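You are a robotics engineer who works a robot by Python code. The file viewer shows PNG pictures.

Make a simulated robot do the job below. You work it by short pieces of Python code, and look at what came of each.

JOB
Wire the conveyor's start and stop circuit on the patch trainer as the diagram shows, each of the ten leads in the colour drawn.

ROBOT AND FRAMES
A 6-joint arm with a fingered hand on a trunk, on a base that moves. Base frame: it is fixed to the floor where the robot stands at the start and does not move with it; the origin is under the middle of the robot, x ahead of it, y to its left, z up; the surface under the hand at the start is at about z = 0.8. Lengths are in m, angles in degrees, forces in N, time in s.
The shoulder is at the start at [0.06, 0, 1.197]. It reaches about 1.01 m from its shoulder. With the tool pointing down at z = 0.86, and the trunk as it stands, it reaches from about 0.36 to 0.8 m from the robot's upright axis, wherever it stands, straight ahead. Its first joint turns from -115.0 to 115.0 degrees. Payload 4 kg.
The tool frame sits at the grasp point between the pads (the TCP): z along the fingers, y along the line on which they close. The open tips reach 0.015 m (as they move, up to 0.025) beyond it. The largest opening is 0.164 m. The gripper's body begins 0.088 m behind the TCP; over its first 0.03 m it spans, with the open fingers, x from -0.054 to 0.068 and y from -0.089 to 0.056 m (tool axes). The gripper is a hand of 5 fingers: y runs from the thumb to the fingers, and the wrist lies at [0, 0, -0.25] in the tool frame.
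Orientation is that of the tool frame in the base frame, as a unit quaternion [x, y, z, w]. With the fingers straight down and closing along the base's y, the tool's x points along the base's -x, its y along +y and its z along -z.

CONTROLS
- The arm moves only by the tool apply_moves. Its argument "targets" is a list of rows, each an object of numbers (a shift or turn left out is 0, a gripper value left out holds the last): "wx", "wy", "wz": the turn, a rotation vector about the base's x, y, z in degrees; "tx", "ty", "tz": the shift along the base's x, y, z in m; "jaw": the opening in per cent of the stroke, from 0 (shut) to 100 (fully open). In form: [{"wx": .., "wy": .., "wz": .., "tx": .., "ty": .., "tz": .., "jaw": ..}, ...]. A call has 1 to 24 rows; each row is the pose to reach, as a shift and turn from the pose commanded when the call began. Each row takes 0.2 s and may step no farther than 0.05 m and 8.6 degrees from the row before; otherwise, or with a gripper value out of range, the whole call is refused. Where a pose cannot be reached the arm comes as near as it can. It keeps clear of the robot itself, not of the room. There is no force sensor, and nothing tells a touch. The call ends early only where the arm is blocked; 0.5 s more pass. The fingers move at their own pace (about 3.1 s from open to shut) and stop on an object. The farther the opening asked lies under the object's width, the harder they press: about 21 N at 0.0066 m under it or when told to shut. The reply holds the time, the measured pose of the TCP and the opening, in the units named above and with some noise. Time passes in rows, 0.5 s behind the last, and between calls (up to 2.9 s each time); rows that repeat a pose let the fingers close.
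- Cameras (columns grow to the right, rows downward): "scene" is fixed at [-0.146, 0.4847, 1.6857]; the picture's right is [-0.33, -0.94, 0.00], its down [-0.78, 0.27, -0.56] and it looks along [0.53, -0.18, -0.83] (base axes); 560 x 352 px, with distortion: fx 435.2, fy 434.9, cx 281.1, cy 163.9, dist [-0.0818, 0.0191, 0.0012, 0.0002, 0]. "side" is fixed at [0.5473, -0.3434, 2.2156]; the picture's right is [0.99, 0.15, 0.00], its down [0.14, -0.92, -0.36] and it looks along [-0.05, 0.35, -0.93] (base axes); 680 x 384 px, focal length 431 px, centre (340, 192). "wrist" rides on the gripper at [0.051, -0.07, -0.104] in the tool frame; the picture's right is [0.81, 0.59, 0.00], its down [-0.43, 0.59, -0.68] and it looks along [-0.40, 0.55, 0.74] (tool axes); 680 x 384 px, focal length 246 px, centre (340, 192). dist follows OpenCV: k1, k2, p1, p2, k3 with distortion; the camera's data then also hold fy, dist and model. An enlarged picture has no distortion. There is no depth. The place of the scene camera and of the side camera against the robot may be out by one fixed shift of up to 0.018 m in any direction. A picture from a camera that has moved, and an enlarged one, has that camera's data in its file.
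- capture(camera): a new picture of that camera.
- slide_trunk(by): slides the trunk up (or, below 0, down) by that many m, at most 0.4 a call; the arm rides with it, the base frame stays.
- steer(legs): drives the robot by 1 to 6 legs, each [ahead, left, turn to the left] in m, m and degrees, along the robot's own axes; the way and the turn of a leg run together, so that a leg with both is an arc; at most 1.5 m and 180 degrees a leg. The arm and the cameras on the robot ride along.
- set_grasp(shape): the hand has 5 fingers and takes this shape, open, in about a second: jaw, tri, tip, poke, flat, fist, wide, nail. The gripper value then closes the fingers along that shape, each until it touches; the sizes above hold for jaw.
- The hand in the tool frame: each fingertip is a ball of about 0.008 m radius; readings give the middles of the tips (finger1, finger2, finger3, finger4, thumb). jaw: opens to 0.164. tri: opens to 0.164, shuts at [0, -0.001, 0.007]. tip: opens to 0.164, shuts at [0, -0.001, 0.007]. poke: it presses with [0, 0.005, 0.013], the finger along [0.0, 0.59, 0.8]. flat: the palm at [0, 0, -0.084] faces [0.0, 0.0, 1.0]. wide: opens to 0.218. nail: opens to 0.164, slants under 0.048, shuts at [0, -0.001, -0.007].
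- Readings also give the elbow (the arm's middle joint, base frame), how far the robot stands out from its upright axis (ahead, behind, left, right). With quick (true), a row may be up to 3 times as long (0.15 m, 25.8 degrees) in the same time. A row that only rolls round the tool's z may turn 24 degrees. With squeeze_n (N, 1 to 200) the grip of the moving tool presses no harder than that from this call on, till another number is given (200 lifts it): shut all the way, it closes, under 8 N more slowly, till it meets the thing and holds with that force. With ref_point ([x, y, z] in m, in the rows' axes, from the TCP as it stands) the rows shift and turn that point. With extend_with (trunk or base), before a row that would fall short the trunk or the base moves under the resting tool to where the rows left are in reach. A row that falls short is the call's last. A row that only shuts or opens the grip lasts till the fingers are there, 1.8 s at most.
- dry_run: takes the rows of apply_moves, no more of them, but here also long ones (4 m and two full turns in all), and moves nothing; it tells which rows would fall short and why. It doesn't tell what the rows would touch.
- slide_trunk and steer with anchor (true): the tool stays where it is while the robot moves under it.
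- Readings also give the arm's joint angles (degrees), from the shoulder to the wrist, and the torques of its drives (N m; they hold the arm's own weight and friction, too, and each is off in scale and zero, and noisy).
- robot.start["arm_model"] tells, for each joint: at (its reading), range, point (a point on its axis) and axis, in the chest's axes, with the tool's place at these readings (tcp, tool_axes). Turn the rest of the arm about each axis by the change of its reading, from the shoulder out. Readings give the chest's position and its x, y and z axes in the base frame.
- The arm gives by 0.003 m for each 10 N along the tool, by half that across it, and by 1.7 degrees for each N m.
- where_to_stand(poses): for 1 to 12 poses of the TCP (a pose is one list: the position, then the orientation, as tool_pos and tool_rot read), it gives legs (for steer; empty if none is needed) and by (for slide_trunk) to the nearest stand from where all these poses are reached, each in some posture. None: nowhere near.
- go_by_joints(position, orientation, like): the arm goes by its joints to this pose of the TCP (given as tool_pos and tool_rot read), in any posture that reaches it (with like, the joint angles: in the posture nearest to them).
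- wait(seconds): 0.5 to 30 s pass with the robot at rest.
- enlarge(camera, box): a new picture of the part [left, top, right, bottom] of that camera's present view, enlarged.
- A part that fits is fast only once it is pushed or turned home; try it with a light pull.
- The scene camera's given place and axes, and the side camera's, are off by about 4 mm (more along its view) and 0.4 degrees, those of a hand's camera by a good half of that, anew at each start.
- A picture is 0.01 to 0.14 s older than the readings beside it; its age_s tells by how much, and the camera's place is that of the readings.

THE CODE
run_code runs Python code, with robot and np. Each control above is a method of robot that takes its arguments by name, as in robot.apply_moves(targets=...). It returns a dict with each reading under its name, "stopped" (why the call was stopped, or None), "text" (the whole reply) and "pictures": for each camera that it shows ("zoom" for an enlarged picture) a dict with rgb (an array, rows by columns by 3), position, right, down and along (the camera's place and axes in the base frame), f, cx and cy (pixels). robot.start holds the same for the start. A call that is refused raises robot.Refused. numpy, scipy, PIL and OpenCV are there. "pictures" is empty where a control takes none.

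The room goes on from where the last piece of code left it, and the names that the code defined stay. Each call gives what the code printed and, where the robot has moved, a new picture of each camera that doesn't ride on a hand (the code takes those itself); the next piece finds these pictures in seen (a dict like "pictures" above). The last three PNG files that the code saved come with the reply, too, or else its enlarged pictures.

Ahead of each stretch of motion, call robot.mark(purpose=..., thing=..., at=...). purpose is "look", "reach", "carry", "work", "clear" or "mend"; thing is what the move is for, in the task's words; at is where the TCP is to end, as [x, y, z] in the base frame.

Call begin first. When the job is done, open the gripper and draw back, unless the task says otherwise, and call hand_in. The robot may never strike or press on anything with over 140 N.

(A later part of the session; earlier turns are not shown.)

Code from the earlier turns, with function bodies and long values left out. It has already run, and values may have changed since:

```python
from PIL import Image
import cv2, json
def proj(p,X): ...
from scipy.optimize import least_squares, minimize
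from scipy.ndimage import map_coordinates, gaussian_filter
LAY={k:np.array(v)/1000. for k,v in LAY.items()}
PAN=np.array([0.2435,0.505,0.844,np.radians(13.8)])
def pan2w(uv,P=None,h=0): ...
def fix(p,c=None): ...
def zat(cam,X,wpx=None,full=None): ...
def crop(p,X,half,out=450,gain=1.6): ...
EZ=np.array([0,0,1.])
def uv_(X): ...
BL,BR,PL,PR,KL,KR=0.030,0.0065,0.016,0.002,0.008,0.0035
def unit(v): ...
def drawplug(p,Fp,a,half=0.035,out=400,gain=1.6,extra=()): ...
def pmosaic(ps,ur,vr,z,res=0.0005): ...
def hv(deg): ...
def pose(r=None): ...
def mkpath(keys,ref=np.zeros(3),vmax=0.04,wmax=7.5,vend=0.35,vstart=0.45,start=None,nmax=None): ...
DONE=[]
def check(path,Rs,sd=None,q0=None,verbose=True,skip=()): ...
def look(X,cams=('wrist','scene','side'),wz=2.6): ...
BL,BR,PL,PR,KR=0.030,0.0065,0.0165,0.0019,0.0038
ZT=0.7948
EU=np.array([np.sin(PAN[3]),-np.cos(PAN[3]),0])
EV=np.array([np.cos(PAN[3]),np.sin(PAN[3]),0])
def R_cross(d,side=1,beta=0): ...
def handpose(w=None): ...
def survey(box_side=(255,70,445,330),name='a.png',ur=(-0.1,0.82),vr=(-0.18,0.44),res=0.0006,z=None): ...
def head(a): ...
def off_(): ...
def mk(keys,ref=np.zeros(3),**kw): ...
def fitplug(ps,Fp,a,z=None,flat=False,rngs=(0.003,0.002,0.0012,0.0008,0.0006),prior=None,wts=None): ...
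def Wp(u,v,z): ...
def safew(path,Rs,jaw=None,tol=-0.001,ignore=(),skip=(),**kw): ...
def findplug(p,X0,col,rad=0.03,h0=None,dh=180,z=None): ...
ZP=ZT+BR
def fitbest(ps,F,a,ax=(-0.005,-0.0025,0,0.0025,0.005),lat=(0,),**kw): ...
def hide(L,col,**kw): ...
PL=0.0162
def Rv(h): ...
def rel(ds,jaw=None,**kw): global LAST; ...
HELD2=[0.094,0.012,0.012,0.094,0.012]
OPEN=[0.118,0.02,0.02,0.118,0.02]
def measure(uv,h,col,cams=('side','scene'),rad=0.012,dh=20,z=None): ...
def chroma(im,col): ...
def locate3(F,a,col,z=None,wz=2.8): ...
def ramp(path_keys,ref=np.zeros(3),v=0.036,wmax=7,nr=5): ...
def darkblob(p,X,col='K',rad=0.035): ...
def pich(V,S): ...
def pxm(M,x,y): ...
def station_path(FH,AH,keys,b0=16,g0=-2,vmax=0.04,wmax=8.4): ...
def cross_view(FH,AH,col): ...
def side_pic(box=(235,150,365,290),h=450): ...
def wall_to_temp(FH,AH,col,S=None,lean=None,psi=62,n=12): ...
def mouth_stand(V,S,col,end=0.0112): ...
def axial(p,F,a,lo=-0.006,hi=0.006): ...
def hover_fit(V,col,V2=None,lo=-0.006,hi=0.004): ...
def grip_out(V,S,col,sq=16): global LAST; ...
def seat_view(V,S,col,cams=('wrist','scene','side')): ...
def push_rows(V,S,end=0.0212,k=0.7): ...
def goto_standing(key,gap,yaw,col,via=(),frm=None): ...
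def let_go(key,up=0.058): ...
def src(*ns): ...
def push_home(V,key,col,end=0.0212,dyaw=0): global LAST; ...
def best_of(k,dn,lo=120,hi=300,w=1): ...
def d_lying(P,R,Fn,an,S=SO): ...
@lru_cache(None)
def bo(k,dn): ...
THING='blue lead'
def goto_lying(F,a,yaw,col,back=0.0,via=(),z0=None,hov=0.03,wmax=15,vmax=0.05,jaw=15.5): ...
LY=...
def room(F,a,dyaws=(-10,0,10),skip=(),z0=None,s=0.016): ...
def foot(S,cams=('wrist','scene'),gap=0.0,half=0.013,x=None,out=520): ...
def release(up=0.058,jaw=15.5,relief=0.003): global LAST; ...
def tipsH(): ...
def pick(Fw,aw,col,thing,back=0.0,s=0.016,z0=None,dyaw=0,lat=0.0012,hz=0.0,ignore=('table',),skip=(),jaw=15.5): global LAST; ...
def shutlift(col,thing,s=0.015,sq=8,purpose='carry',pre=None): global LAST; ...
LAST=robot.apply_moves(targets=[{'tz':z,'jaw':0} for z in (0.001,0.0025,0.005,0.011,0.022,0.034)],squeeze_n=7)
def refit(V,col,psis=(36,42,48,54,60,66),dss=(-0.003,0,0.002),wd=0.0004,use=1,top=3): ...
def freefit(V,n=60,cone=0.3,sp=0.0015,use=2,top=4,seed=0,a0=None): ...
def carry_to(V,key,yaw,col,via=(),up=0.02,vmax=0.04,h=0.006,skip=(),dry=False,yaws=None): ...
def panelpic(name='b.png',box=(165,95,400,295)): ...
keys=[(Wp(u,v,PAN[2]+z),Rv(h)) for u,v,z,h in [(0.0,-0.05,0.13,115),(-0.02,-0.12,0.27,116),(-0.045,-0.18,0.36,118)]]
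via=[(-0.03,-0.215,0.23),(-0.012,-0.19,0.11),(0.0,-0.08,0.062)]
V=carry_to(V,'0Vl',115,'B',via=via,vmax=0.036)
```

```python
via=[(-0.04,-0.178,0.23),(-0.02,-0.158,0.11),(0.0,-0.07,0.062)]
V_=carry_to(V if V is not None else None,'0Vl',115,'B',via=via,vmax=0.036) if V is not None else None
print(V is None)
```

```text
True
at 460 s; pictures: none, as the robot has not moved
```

```python
def carry_to(V,key,yaw,col,via=(),up=0.02,vmax=0.04,h=0.006,skip=(),dry=False,yaws=None,corr=(0,0)):
    S=pan2w(LAY[key]); tipH=V['FH']+PL*V['AH']; ph,R=handpose(); h0=head(R[:,0])%360
    R1=Rv(yaw); end=S+h*EZ-R1@tipH+corr[0]*EU+corr[1]*EV
    pts=[Wp(u,v,PAN[2]+z) for u,v,z in via] or [ph+(end-ph)*t+up*EZ for t in (0.25,0.75)]
    ln=np.cumsum([np.linalg.norm(b-a) for a,b in zip([ph]+pts,pts+[end+0.012*EZ])])
    ys=yaws or [h0+(yaw-h0)*min(1,l/ln[-1]) for l in ln]
    keys=[(P,Rv(y)) for P,y in zip(pts,ys)]+[(end+0.012*EZ,R1),(end,R1)]
    path=mk(keys,vmax=vmax,wmax=8.4,vend=0.15)
    if dry: o=off_(); return check([(a+o,b) for a,b in path],HELD2,skip=skip)
    robot.mark(purpose='carry',thing=THING+' to socket '+key.rstrip('lrufm'),at=list(map(float,end)))
    if not safew(path,HELD2,jaw=0,skip=skip): raise RuntimeError('path not run')
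    V=hover_fit(V,col); print('tip off the hole',np.round((uv_(V['F']+PL*V['a'])-uv_(S))*1000,1)); Image.fromarray(pich(V,S)).save('a.png'); return V
V=dict(FH=np.array([1.3,0.5,18.3])/1000,AH=unit([0.029,0.012,1]))
V=carry_to(V,'0Vl',115,'B',via=via,vmax=0.036,corr=(0.002,0.002)); panelpic()
```

```text
rows 15 joint margin 6 chest 0.029 step 6 min q5 26 end [-33.  33. 119.   0.  28.  98.] {}
t 463.5 err mm [-0.9 -1.8  0.8] deg 0.27 width 0.0058 q [-33.2, 32.3, 0.0, 119.3, 0.8, 28.3, 97.2]
wrist tied to ['0Vl', '+24l', '+24r', '2r', '3', '13', 'A1l'] shift [-1.7  1.1 -1.3] [-0.   -0.   -0.04] rms 0.2
front [ 0.5  0.  18.9] axis [0.021 0.004 1.   ] psi 89 ((24, 25), 'axial -0.0 3.5') ['T s=25.4 d=10.9', 'f2 s=25.4 d=12.1', 'f3 s=25.8 d=12.8'] off chord -3.5 | tip [ 0.0007 -0.0014] 3.9 over panel tilt 1.2
tip off the hole [ 0.7 -1.4  3.9]
at 464 s; pictures: scene, side, a.png, b.png
```

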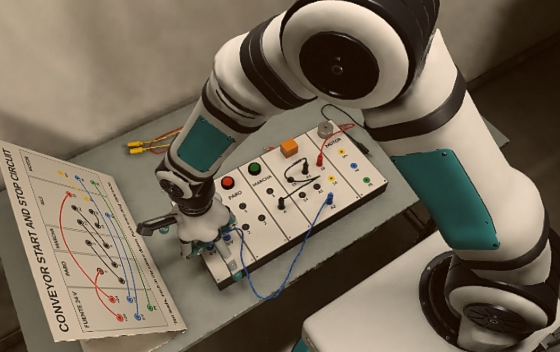

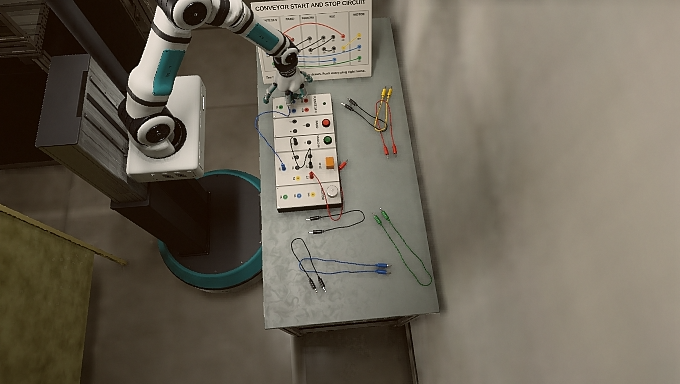

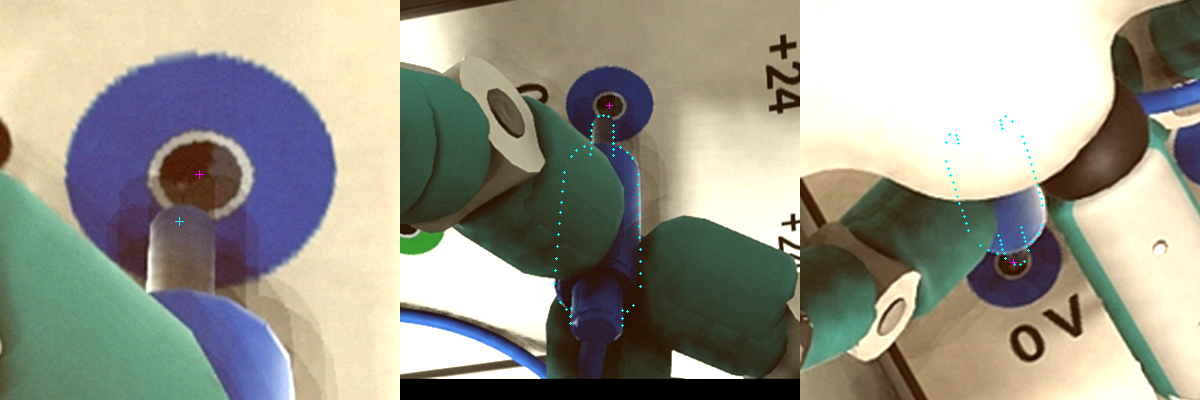

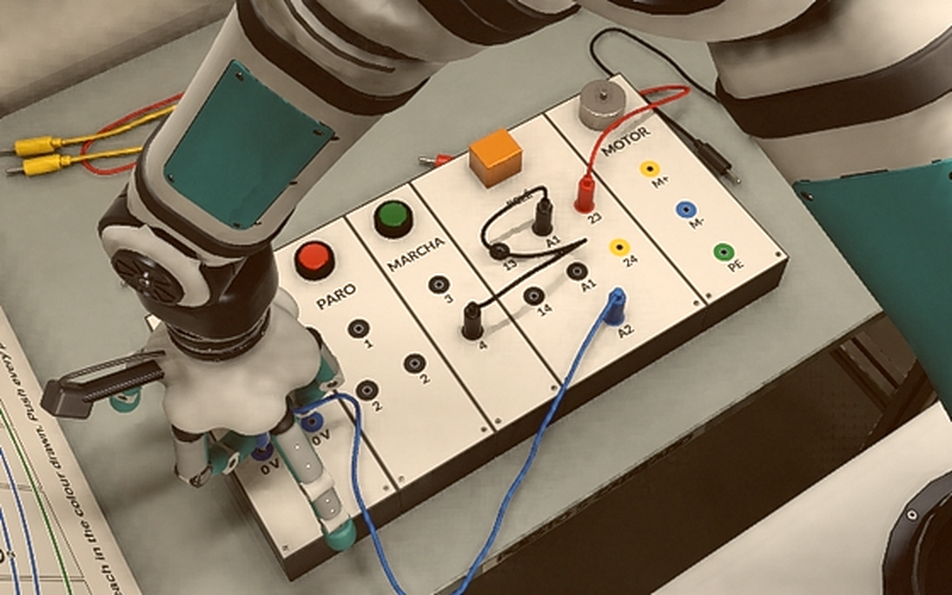

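```python
def seat(V,key,col,dyaw=0,end=0.022,gmax=0.0011):
    S=pan2w(LAY[key]); T=V['F']+PL*V['a']; z0=V['ph'][2]-(T-S)[2]-end
    V=push_home(V,key,col,end,dyaw); give=V['ph'][2]-z0; print('arm gave %.1f mm'%(give*1000))
    if V['gap']<gmax and give>0.0035:
        let_go(key,0.062); Image.fromarray(foot(S,out=400)).save('b.png')
    else: print('look first')
    return V
V=seat(V,'0Vl','B'); ts=survey(name='c.png',ur=(-0.05,0.72),vr=(-0.17,0.36))
```

```text
t 465.4 width 0.0067 
wrist tied to ['+24l', 'PEf', '2r', '3', '13'] shift [-2.3  0.7  0.1] [ 0.08  0.03 -0.02] rms 0.3
front [-0.3  0.5 17.8] axis [-0.001  0.011  1.   ] psi 89 (19, 21) ['T s=25.0 d=10.6', 'f2 s=25.9 d=10.9', 'f3 s=24.5 d=12.4'] off chord -3.1 | tip [0.0001 0.    ] -16.4 over panel tilt 0.5
gap under the body -0.2 mm, hand over panel 17.6
[-0.64, -16.31, -1.07, -2.19, 0.2, -0.46, 0.14]
arm gave 4.4 mm
t 467.0 width 0.0251
at 467 s; pictures: scene, side, a.png, b.png, c.png
```

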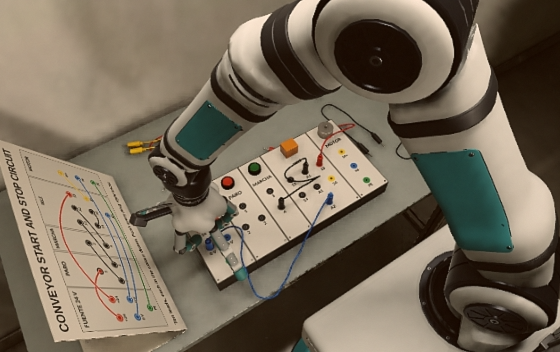

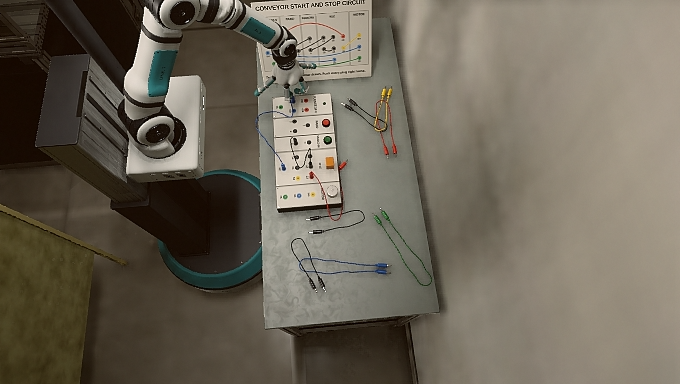

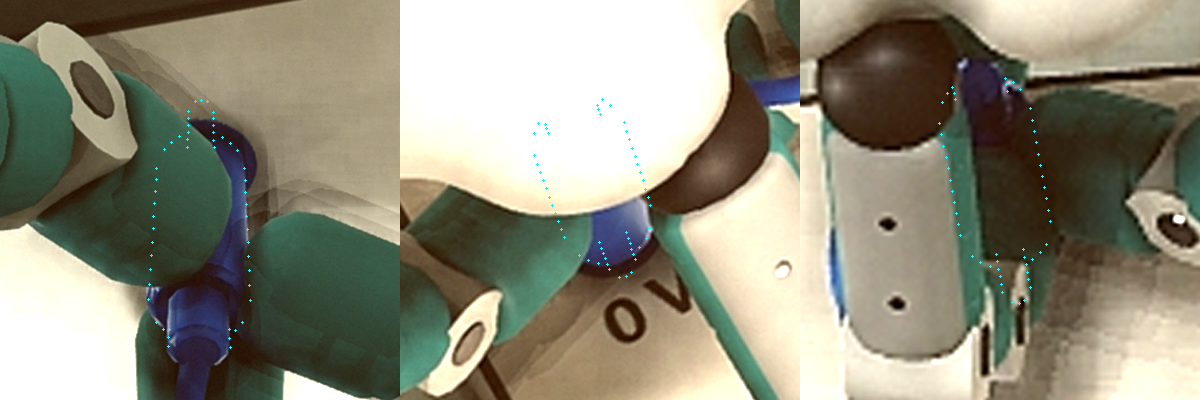

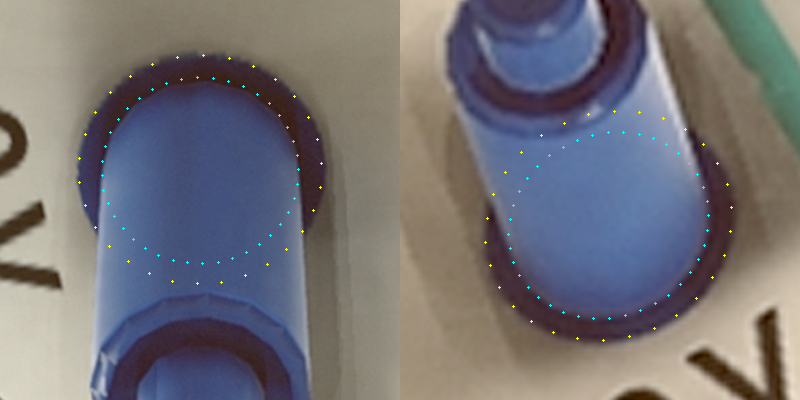

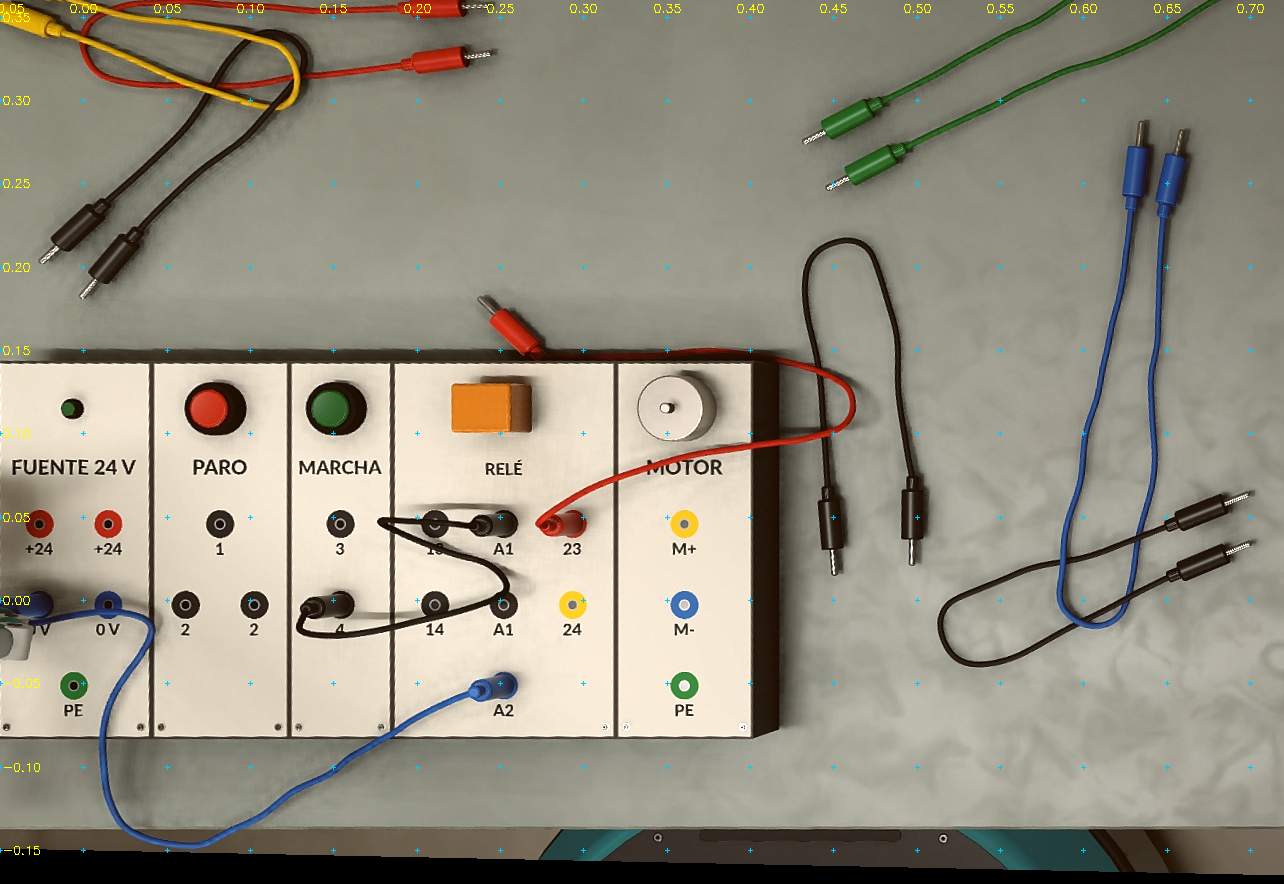

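```python
COL={k:c for k,c in [('23','R'),('4','K'),('A1u','K'),('A2','B'),('0Vl','B'),('+24r','R'),('+24l','R'),('1','R'),('A1l','K'),('14','K'),('13','K'),('2r','K'),('2l','K'),('3','K'),('0Vr','B'),('M-','B'),('24','Y'),('M+','Y'),('PEf','G'),('PEm','G')]}
def tall(k,cam='scene',out=330,half=0.027):
    S=pan2w(LAY[k]); X=S+0.018*EZ; p=fix(zat(cam,X)); uv=proj(p,X); r=half*p['f']/((X-p['position'])@p['along']); kk=out/(2*r)
    M=np.array([[kk,0,out/2-kk*uv[0]],[0,kk,out/2-kk*uv[1]]]); im=cv2.warpAffine(p['rgb'],M,(out,out),flags=cv2.INTER_CUBIC)
    im=(255*np.clip(im/255.*1.6,0,1)**0.6).astype(np.uint8)
    for rad,z,colr,n in ((0.0065,0,(0,255,255),20),(0.008,0,(255,255,0),20),(0.0065,BL,(0,255,255),20)):
        for t in np.linspace(0,2*np.pi,n,endpoint=False):
            q=M@np.r_[proj(p,S+z*EZ+rad*(np.cos(t)*EU+np.sin(t)*EV)),1]; im[int(round(q[1])),int(round(q[0]))]=colr
    cv2.putText(im,k,(4,16),0,0.55,(255,255,255),1); return im
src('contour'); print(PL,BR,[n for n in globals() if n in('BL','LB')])
```

```text
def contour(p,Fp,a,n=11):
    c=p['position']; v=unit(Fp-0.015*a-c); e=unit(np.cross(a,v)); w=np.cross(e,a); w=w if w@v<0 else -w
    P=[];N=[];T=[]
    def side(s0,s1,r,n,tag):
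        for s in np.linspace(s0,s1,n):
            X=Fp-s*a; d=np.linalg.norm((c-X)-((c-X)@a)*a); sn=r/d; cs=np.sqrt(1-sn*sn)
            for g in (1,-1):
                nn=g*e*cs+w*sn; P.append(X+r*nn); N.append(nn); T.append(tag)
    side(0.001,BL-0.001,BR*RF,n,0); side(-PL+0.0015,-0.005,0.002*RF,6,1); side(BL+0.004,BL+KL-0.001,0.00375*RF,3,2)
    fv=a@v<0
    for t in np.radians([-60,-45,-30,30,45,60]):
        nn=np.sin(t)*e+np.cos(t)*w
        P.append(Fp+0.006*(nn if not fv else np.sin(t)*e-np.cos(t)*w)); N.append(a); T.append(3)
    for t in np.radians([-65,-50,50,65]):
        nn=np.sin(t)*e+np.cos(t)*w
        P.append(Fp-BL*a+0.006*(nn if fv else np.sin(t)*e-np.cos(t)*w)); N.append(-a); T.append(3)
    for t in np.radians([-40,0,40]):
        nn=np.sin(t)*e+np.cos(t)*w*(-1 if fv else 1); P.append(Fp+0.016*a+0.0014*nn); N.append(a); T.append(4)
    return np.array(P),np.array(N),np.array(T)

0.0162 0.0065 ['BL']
at 467 s; pictures: none, as the robot has not moved
```

```python
print(BL,KL)
Image.fromarray(np.vstack([np.hstack([tall(k,c,380,0.021) for k in DONE]) for c in ('scene','side')])).save('a.png')
```

```text
0.03 0.008
at 467 s; pictures: a.png
```

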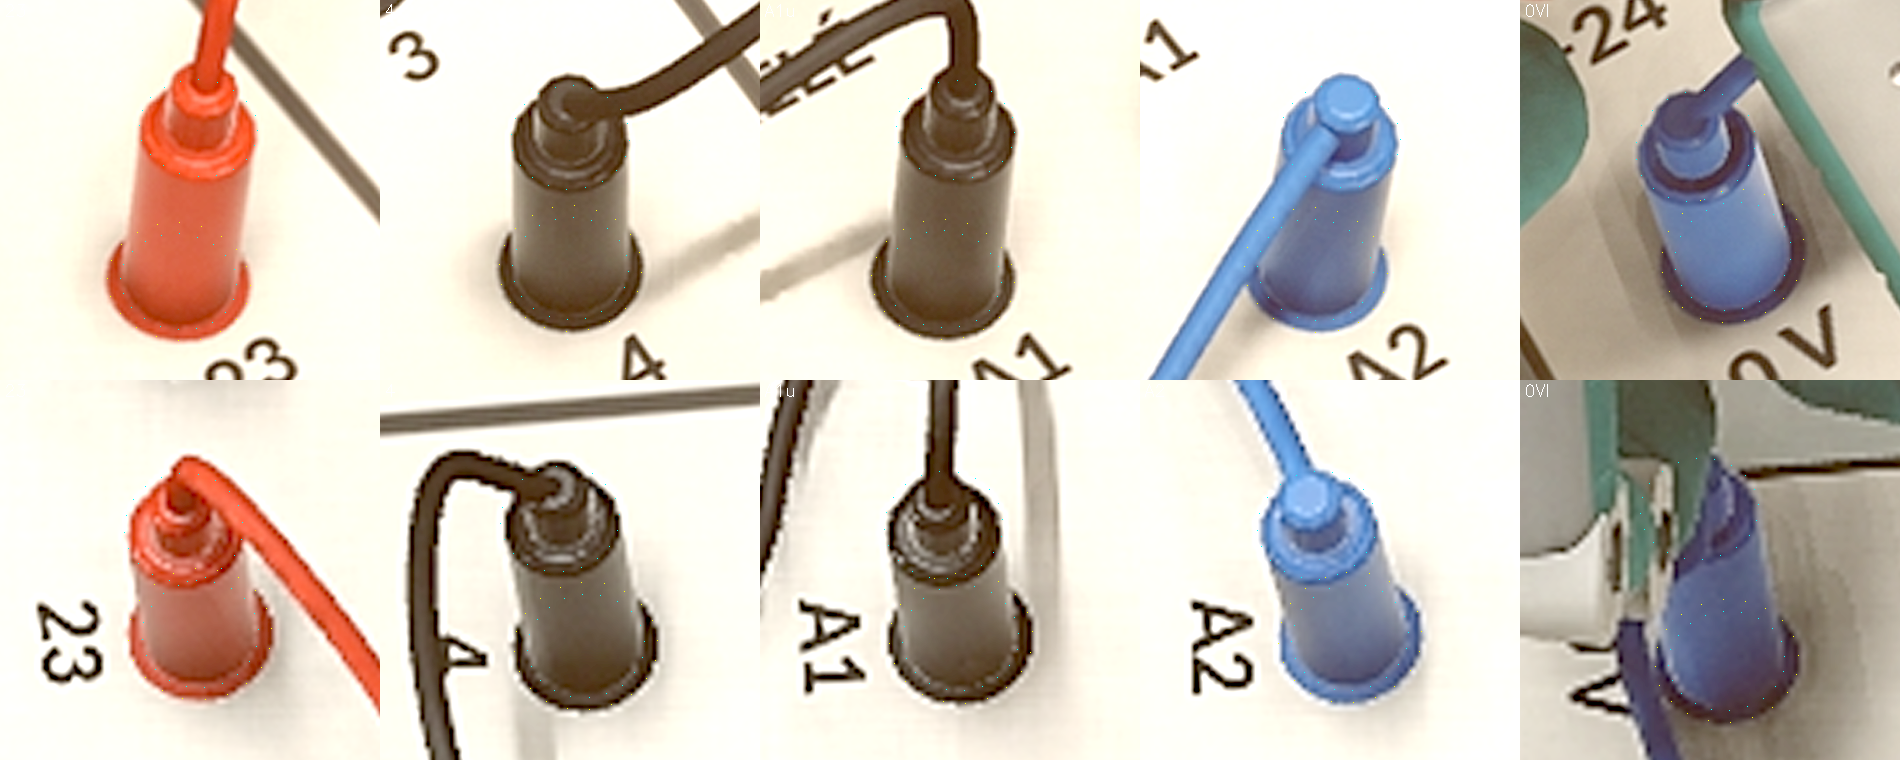

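```python
def silh(p,S,g,t):
    """points on the silhouette of a standing plug: ring's near edge, body's sides, far edges of the two top rims"""
    a=unit(EZ+t[0]*EU+t[1]*EV); v=unit((p['position']-S)*[1,1,0]); e=np.cross(EZ,v); P=[];N=[];T=[]
    for th in np.radians(np.arange(-80,81,10)):
        n=np.cos(th)*v+np.sin(th)*e; P.append(S+0.008*n); N.append(n); T.append(0)
    B=S-0.005*EZ
    for z in np.linspace(0.016,0.027,5):
        for sg in (1,-1): P.append(B+(0.005+g+z)*a+sg*0.00645*e); N.append(sg*e); T.append(1)
    for th in np.radians([-70,-62,-54,-46,46,54,62,70]):
        n=-np.cos(th)*v+np.sin(th)*e; P.append(B+(0.005+g+0.0296)*a+0.0064*n); N.append(n); T.append(2)
    for th in np.radians(np.arange(-60,61,12)):
        n=-np.cos(th)*v+np.sin(th)*e; P.append(B+(0.005+g+0.0376)*a+0.0037*n); N.append(n); T.append(3)
    return np.array(P),np.array(N),np.array(T)
def height(k,cams=('scene','side'),reps=2,g0=0.0):
    S=pan2w(LAY[k]); ps=[]
    for c in cams:
        zs=[zat(c,S+0.018*EZ) for _ in range(reps)]; p=dict(fix(zs[0])); I=np.mean([z['rgb'].astype(np.float32) for z in zs],0); p['I']=gaussian_filter(I.min(2)+0.5*I.mean(2),0.6); ps.append(p)
    x=np.zeros(3+2*len(ps)); x[0]=g0
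    for rng in (3.5,2.0,1.5):
        E=[]
        for i,p in enumerate(ps):
            P,N,T=silh(p,S,x[0],x[1:3]); u=proj(p,P)+x[3+2*i:5+2*i]; n=proj(p,P+1e-4*N)-proj(p,P); n/=np.linalg.norm(n,axis=1)[:,None]
            os_=np.arange(-rng,rng+.01,0.1); f=lambda o:map_coordinates(p['I'],[u[:,1,None]+n[:,1,None]*o,u[:,0,None]+n[:,0,None]*o],order=1)
            G=f(os_+0.7)-f(os_-0.7); j=G.argmax(1); ok=(G.max(1)>18)&(j>0)&(j<len(os_)-1); E.append((u+n*os_[j][:,None],n,ok,T))
        def res(y): return np.concatenate([(((proj(p,silh(p,S,y[0],y[1:3])[0])+y[3+2*i:5+2*i]-e)*n).sum(1))[ok] for i,(p,(e,n,ok,T)) in enumerate(zip(ps,E))]+[y[1:3]/0.05,y[3:]/5])
        f_=least_squares(res,x,x_scale=[1e-3,0.03,0.03]+[1]*(2*len(ps)),loss='cauchy',f_scale=0.3); x=f_.x
    return x[0]*1000,np.degrees(x[1:3]),[[int((ok&(T==t)).sum()) for t in range(4)] for e,n,ok,T in E],float(np.median(np.abs(f_.fun)))
for k in DONE: g,t,n,r=height(k); print(k,'gap %.2f'%g,np.round(t,1),n,'%.2f'%r, 'scene only %.2f'%height(k,('scene',))[0])
```

```text
23 gap -0.49 [0.4 0.1] [[17, 10, 8, 7], [17, 10, 4, 6]] 0.13 scene only -0.47
4 gap -0.29 [0.1 0.2] [[17, 10, 5, 11], [17, 10, 8, 9]] 0.13 scene only -0.77
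A1u gap -0.32 [ 0.7 -0.1] [[17, 10, 8, 7], [17, 10, 8, 8]] 0.14 scene only -0.91
A2 gap -0.42 [ 0.  -0.1] [[15, 10, 8, 11], [17, 10, 8, 8]] 0.13 scene only -0.64
0Vl gap 0.83 [-0.4 -1.1] [[11, 3, 7, 9], [9, 6, 4, 1]] 0.16 scene only -0.81
at 467 s; pictures: 1954_zoom.png, 1955_zoom.png, 1956_zoom.png
```

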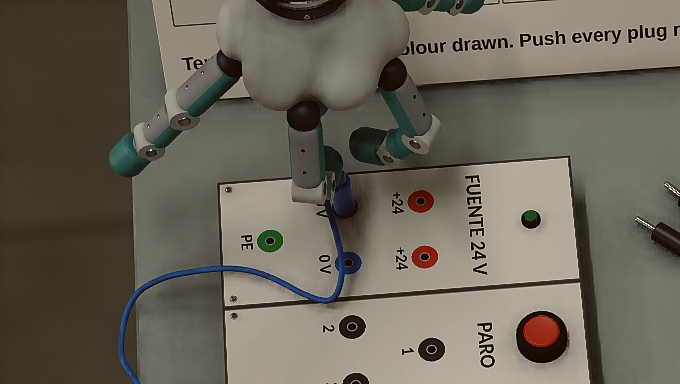

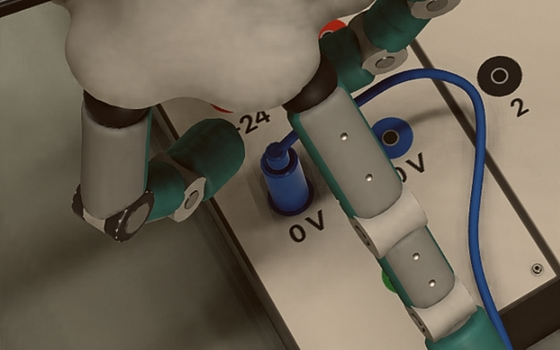

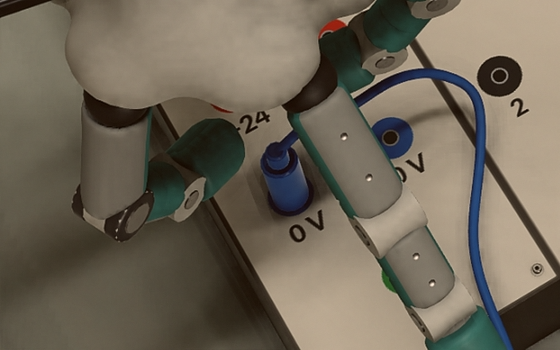

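```python
THING='red lead'
F,a,im=measure((0.257,0.161),133,'R',cams=('side',))
X=Wp(0.27,0.16,ZP); p=fix(zat('side',X))
Image.fromarray(np.hstack([pmosaic([p],(0.21,0.33),(0.11,0.21),ZP,0.0002),pmosaic([p],(0.21,0.33),(0.11,0.21),PAN[2],0.0002)])).save('a.png')
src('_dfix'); print(np.round(uv_(p['position']),3),np.round(uv_(fix(robot.start['pictures']['scene'])['position']),3))
```

```text
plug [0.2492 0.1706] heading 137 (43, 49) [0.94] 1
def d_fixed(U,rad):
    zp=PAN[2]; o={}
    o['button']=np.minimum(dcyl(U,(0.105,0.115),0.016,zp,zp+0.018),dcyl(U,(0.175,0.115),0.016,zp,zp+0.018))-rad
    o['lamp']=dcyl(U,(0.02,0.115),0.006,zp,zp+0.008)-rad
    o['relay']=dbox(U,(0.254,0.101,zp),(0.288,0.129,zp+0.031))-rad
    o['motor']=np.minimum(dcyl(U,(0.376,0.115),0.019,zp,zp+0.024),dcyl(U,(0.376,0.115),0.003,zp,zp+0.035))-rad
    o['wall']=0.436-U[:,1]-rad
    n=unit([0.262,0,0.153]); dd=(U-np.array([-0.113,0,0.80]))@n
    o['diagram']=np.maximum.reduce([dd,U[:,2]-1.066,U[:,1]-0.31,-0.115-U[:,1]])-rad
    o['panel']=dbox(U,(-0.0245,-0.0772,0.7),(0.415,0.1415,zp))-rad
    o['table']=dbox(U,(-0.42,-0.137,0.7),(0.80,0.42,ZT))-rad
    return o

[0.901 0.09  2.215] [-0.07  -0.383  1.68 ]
at 467 s; pictures: a.png
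```

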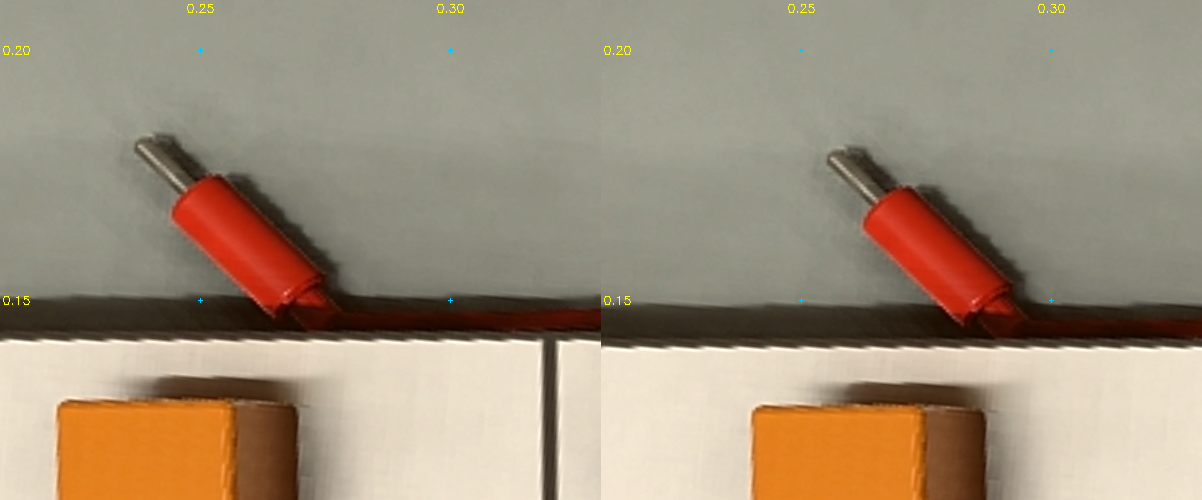

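```python
F4=np.array([-0.1138,-0.0372,-0.0103]); print(np.round(np.array(LAST['fingertips'])[3]*1000,1)); F4=np.array(LAST['fingertips'])[3]
Rd=R_cross(hv(112),1,-14); P1=Wp(0.234,0.1535,ZT+0.0088)
robot.mark(purpose='reach',thing=THING+': put a fingertip behind its plug',at=list(map(float,P1-Rd@F4)))
ph,R=handpose(); print(uv_(ph+R@F4))
keys=[(Wp(0.11,-0.02,PAN[2]+0.095),R_cross(hv(114),1,-4)),(Wp(0.2,0.12,PAN[2]+0.07),R_cross(hv(113),1,-11)),(P1+0.058*EZ+0.002*EV,Rd),(P1+0.042*EZ+0.002*EV,Rd)]
def tipview(T,X,name='a.png'):
    ims=[]
    for c in ('side','scene'):
        p=fix(zat(c,X)); im=(255*np.clip(p['rgb']/255.*1.4,0,1)**0.8).astype(np.uint8)
        cv2.drawMarker(im,tuple(int(round(x)) for x in proj(p,T)),(255,0,255),cv2.MARKER_CROSS,7,1); ims.append(im[:350])
    Image.fromarray(np.hstack(ims)).save(name)
if safew(mk(keys,F4,vmax=0.04,wmax=8,vend=0.2),OPEN,jaw=15.5):
    ph,R=handpose(); T=ph+R@np.array(LAST['fingertips'])[3]; print('tip',np.round(uv_(T),4),T[2]-ZT); tipview(T,T)
```

```text
[-112.7  -36.3  -11.4]
[ 0.0169 -0.1158  0.9271]
rows 13 joint margin 28 chest 0.194 step 5 min q5 28 end [-0. 51. 88. 11. 28. 59.] {'relay': 24, 'panel': 6, '0Vl': 26}
t 469.9 err mm [ 1.  -1.   1.3] deg 0.41 width 0.0251 q [-0.2, 50.3, 0.0, 88.3, 10.7, 29.0, 59.1]
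tip [0.2343 0.1566 0.848 ] 0.05261762415312288
at 470 s; pictures: scene, side, a.png
```

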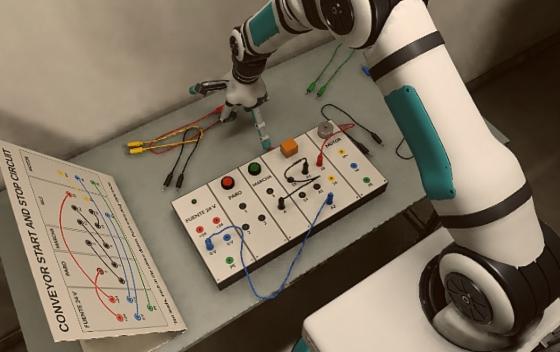

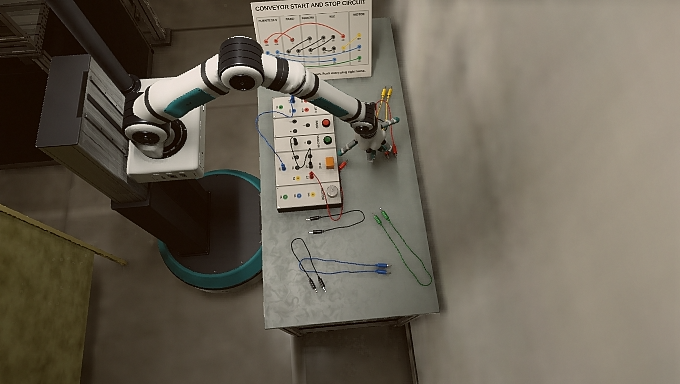

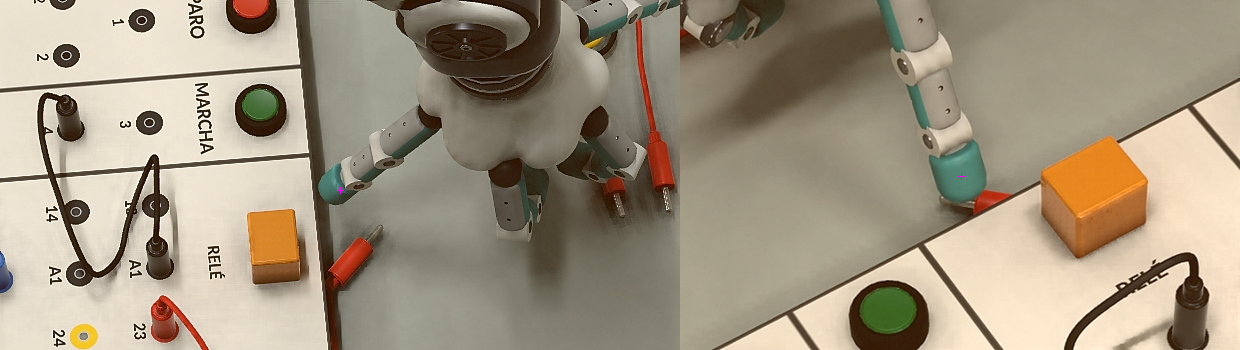

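```python
dz=-0.0432*EZ
robot.mark(purpose='work',thing=THING+': rake its plug away from the panel wall',at=list(map(float,pose()[0]+dz+0.04*EU+0.014*EV)))
rel([dz*0.3,dz*0.65,dz*0.92+0.002*EU]+[dz+u*EU+v*EV for u,v in [(0.007,-0.0005),(0.015,0.0005),(0.024,0.004),(0.033,0.008),(0.040,0.012)]])
ph,R=handpose(); T=ph+R@np.array(LAST['fingertips'])[3]; print('tip',np.round(uv_(T),4),T[2]-ZT,LAST['joint torques']); tipview(T,T)
```

```text
t 472.0 width 0.0251 
tip [0.2735 0.1667 0.8047] 0.00931769754309153 [0.23, -27.43, -0.92, -5.23, 0.09, -0.42, 0.0]
at 472 s; pictures: scene, side, a.png
```

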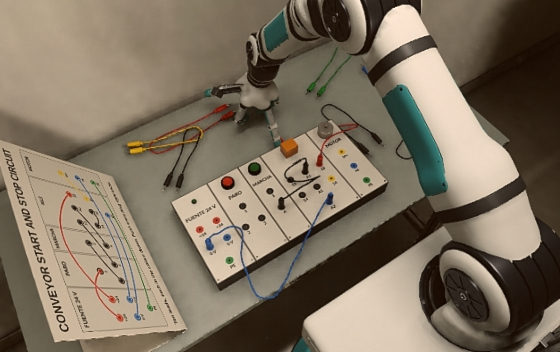

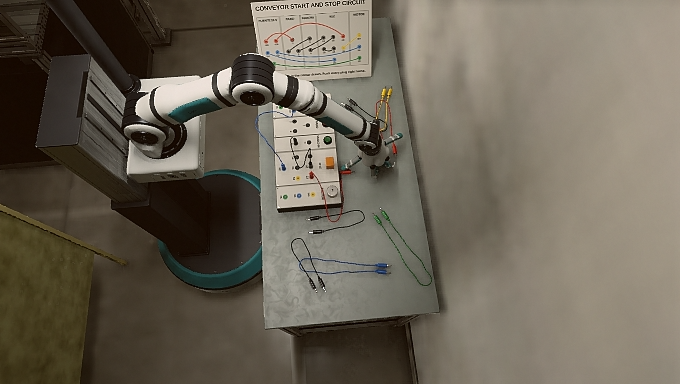

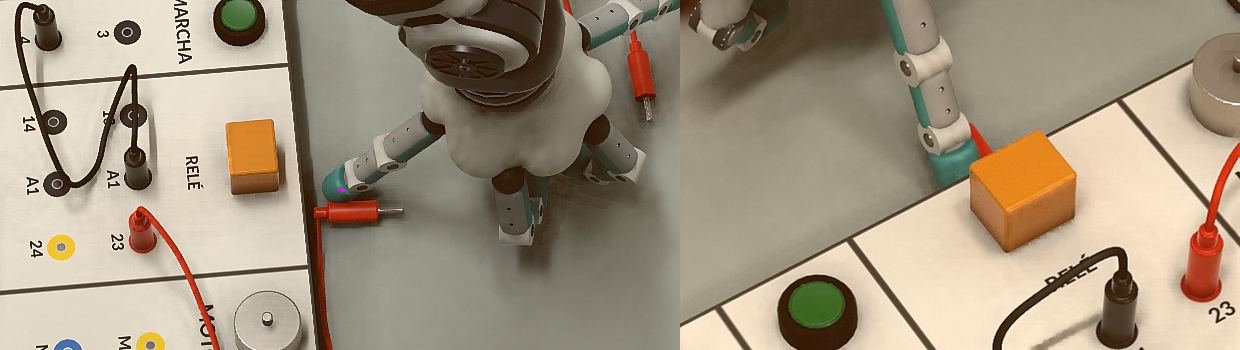

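```python
F,a,im=measure((0.288,0.171),87,'R',cams=('side',)); Image.fromarray(im).save('b.png')
# the visible fingertip: triangulate its middle from both fixed cameras
ph,R=handpose(); T=ph+R@np.array(LAST['fingertips'])[3]; print(uv_(T))
ims=[]
for c in ('side','scene'):
    p=fix(zat(c,T)); im,M=crop(p,T,0.025,450,1.5)
    for t in np.linspace(0,2*np.pi,24,endpoint=False):
        q=M@np.r_[proj(p,T+0.008*(np.cos(t)*p['right']+np.sin(t)*p['down'])),1]; cv2.circle(im,(int(q[0]),int(q[1])),1,(255,0,255),-1)
    ims.append(im)
Image.fromarray(np.hstack(ims)).save('a.png')
```

```text
plug [0.2865 0.1871] heading 90 (24, 40) [0.89] 1
[0.2735 0.1667 0.8047]
at 472 s; pictures: b.png, a.png
```

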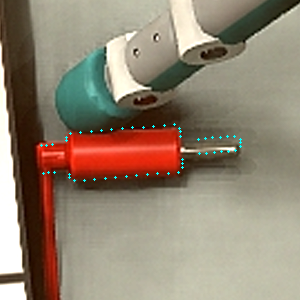

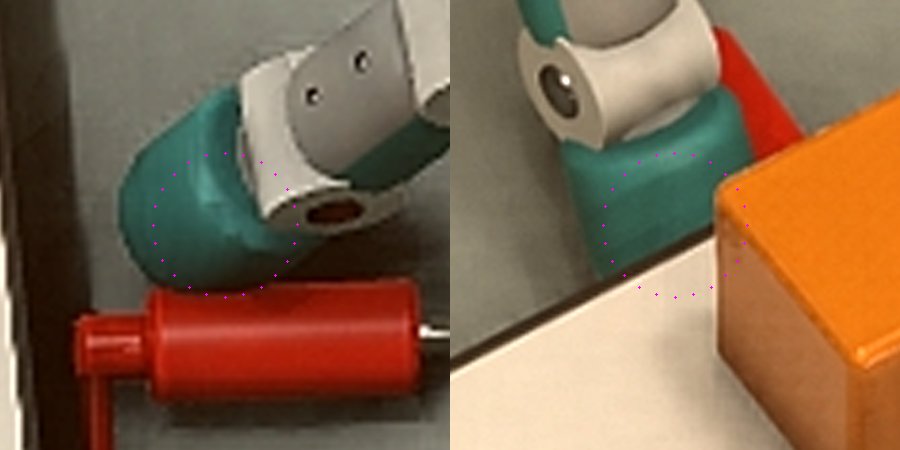

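```python
Rd=R_cross(hv(148),1,-14); P1=Wp(0.2865,0.1725,ZT+0.0185); P2=P1+0.100*hv(85)
robot.mark(purpose='work',thing=THING+': slide its plug away from the panel wall',at=list(map(float,P2-Rd@F4)))
keys=[(T+0.012*EZ-0.002*EU+0.002*EV,R_cross(hv(120),1,-14)),(P1+0.011*EZ-0.006*EU,R_cross(hv(140),1,-14)),(P1+0.008*EZ,Rd),(P1,Rd)]
p1=mk(keys,F4,vmax=0.012,wmax=8.4,vend=0.4,vstart=0.6)
o=off_(); p2=mkpath([(P2-o,Rd)],F4,vmax=0.014,vend=0.5,vstart=0.35,start=p1[-1])
if safew(p1+p2,OPEN,jaw=15.5,tol=-0.001):
    ph,R=handpose(); T=ph+R@np.array(LAST['fingertips'])[3]; print('tip',np.round(uv_(T),4),T[2]-ZT,LAST['joint torques']); tipview(T,T)
```

```text
rows 17 joint margin 30 chest 0.338 step 8 min q5 28 end [ 1. 72. 52. 16. 50. 21.] {'wall': 7, 'panel': 16, 'table': 4}
t 475.9 err mm [-1.7  0.1 -0.6] deg 0.23 width 0.0253 q [1.6, 71.1, 0.0, 53.0, 16.1, 49.7, 20.6]
tip [0.2953 0.2715 0.8137] 0.018342169430451083 [-0.33, -29.41, -0.69, -6.95, 0.32, -0.13, 0.09]
at 476 s; pictures: scene, side, a.png
```

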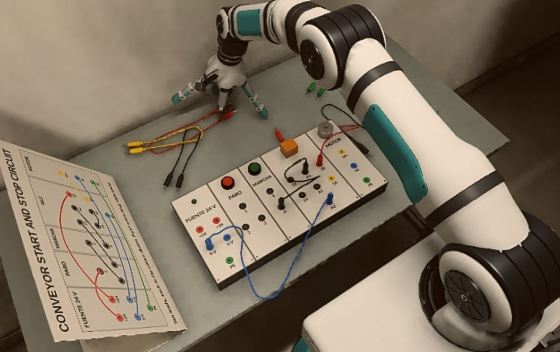

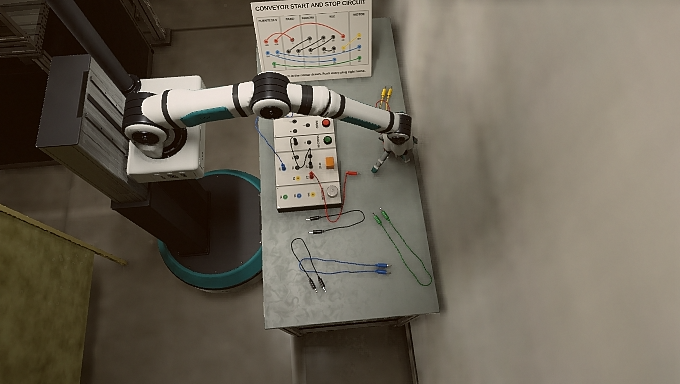

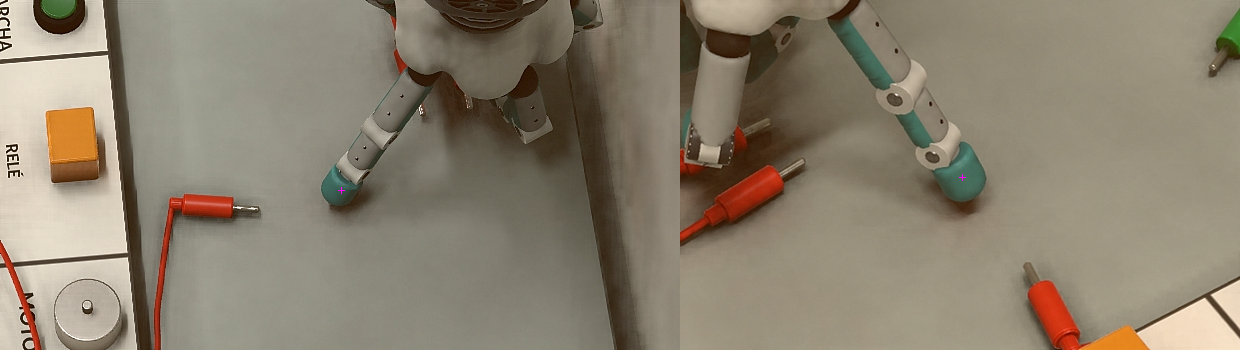

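```python
def cordpt(uv,dirn,col,z=None,half=0.012):
    """middle of a cord lying near uv, looked for across dirn (deg), from the overhead camera"""
    z=ZT+0.002 if z is None else z; X=Wp(uv[0],uv[1],z); p=fix(zat('side',X)); cm=chroma(np.asarray(p['rgb']),col); ts_=np.arange(-half,half,0.0002); n=hv(dirn+90)
    pr=np.mean([map_coordinates(cm,proj(p,X+ts_[:,None]*n+s*hv(dirn))[:,::-1].T,order=1) for s in (-0.002,0,0.002)],0); w=np.clip(pr-0.5*(pr.max()+np.median(pr)),0,None)
    return X+n*(w@ts_/w.sum())
Pc=cordpt((0.319,0.165),-8,'R'); print(np.round(uv_(Pc),4))
Rd=R_cross(hv(148),1,-14); P1=Pc-0.0018*hv(310); P1[2]=ZT+0.0082; P2=P1+0.095*hv(58)
robot.mark(purpose='work',thing=THING+': draw its plug away from the panel wall',at=list(map(float,P2-Rd@F4)))
keys=[(T+0.01*EZ-0.03*EV+0.012*EU,Rd),(P1+0.02*EZ+0.012*EV,Rd),(P1+0.009*EZ,Rd)]
if safew(mk(keys,F4,vmax=0.03,vend=0.2,vstart=0.5),OPEN,jaw=15.5):
    ph,R=handpose(); T=ph+R@np.array(LAST['fingertips'])[3]; d=P1-T; print('tip off',np.round(d*1000,1))
    rel([d*[1,1,0.6],d]+[d+s*hv(58) for s in (0.004,0.013,0.026,0.04,0.054,0.068,0.081,0.09,0.095)])
    ph,R=handpose(); T=ph+R@np.array(LAST['fingertips'])[3]; print('tip',np.round(uv_(T),4),T[2]-ZT,LAST['joint torques']); tipview(T,T)
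```

```text
[0.3189 0.164  0.7974]
rows 7 joint margin 33 chest 0.335 step 7 min q5 34 end [ 4. 56. 85. 22. 34. 10.] {'wall': 17, 'panel': 14, 'table': 8}
t 477.6 err mm [ 3.4 -0.1 -0.9] deg 0.32 width 0.0253 q [4.2, 55.3, 0.0, 85.1, 22.4, 34.7, 9.9]
tip off [-1.3  0.1 -8.1]
t 480.2 width 0.0253 
tip [0.3684 0.2454 0.8043] 0.008929896570802343 [0.18, -27.62, -0.68, -6.6, 0.16, -0.53, -0.07]
at 482 s; pictures: scene, side, a.png
```

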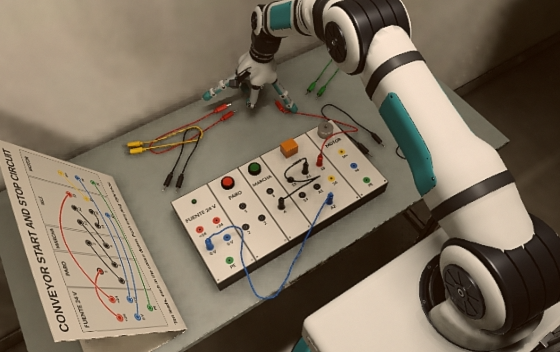

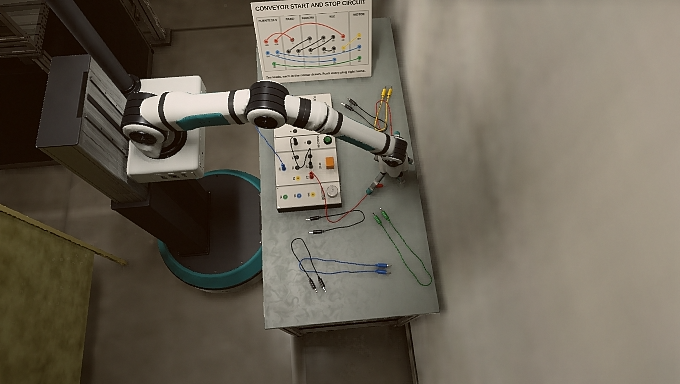

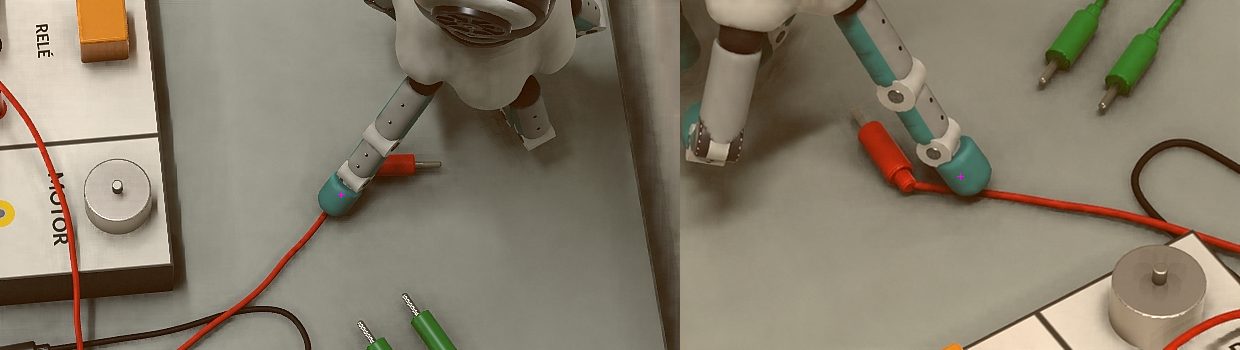

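```python
C=Wp(0.353,0.281,ZT); robot.mark(purpose='reach',thing=THING,at=list(map(float,C)))
ph,R=handpose()
keys=[(ph+0.016*EZ+0.004*EU-0.004*EV,R_cross(hv(145),1,-12)),(0.5*(ph+C)*[1,1,0]+(ZT+0.047)*EZ+0.008*EU-0.012*EV,R_cross(hv(115),1,-4)),(C+0.032*EZ,Rv(90))]
def find_here(C,h,col,rad=0.02,dh=25,z=None):
    z=ZP if z is None else z; X=C.copy(); X[2]=z
    L=hide(look(X,('wrist',),wz=2.4),col); c=findplug(L[0],X,col,rad,h,dh,z); print('score %.2f'%c[2])
    Fw,aw,im=locate3(c[0],c[1],col,z); Image.fromarray(im).save('a.png'); return Fw,aw
if safew(mk(keys,vmax=0.03,wmax=8.4,vend=0.3),OPEN,jaw=15.5,ignore=('table',)):
    Fw,aw=find_here(C,88,'R'); LY.update(Kb1=((0.449,0.031),-86),Kb2=((0.497,0.037),-90),Bb2=((0.657,0.266),81)); room(Fw,aw)
```

```text
rows 10 joint margin 32 chest 0.378 step 9 min q5 45 end [ 9. 64. 67.  0. 49. 81.] {'panel': 17, 'table': 14}
t 484.3 err mm [ 0.5 -1.2  0.2] deg 0.48 width 0.0253 q [8.7, 63.0, 0.0, 67.9, 0.1, 48.4, 80.8]
score 0.51
wrist [0.3436 0.3077] heading 86 (18, 19) against the fixed cameras, mm [ 3.4 -4.5  0. ]
-10 {'wall': 17} q [ 8. 68. 63.  0. 48. 96.] 33 spare tips [[0.336, 0.408], [0.282, 0.192]]
0 {} q [ 8. 68. 63.  0. 48. 86.] 33 spare tips [[0.315, 0.405], [0.3, 0.183]]
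10 {} q [ 8. 68. 63.  0. 49. 76.] 32 spare tips [[0.296, 0.398], [0.32, 0.178]]
at 484 s; pictures: scene, side, a.png
```

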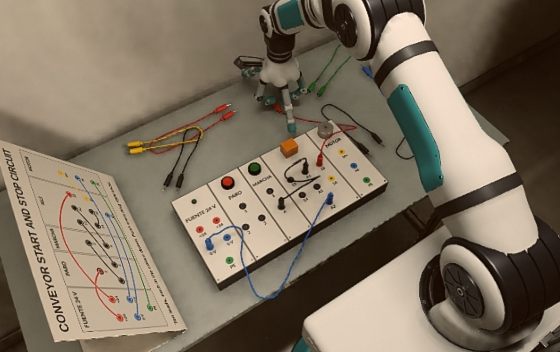

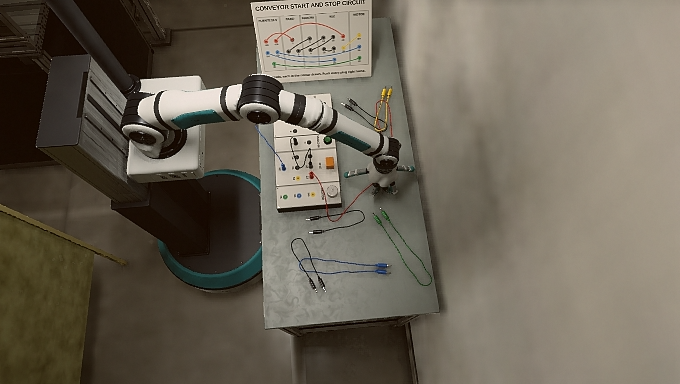

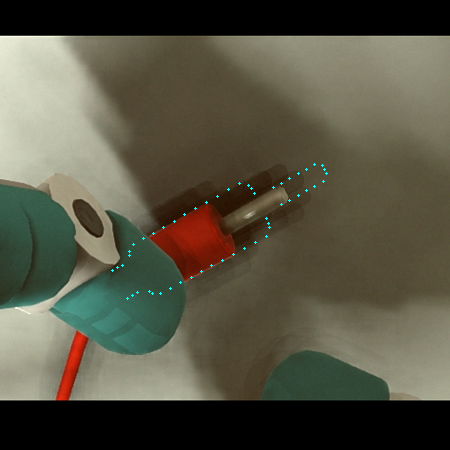

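```python
def locate3(F,a,col,z=None,wz=2.8,rng=0.012):
    z=ZP if z is None else z
    L=hide(look(F-0.012*a,('wrist',),wz=wz),col)
    Fw,aw,qw=fitbest(L,F,a,ax=(-0.003,0,0.003),lat=(-0.002,0,0.002),flat=True,z=z)
    d,s=axial(L[0],Fw,aw,-rng,rng)
    if abs(d)>0.001: Fw,aw,qw=fitplug(L,Fw+d*aw,aw,flat=True,z=z,rngs=(0.0012,0.0008,0.0006))
    print('wrist',np.round(uv_(Fw)[:2],4),'heading %.0f'%head(aw),qw,'axial %.1f (%.1f)'%(d*1000,s),'against the start value, mm',np.round((uv_(Fw)-uv_(F))*1000,1))
    return Fw,aw,drawplug(L[0],Fw,aw,0.05,450,2.0)
Fw,aw,im=locate3(Fw,aw,'R'); Image.fromarray(im).save('a.png')
```

```text
wrist [0.3432 0.2986] heading 86 (32, 32) axial -8.6 (3.8) against the start value, mm [-0.5 -9.1  0. ]
at 484 s; pictures: a.png
```

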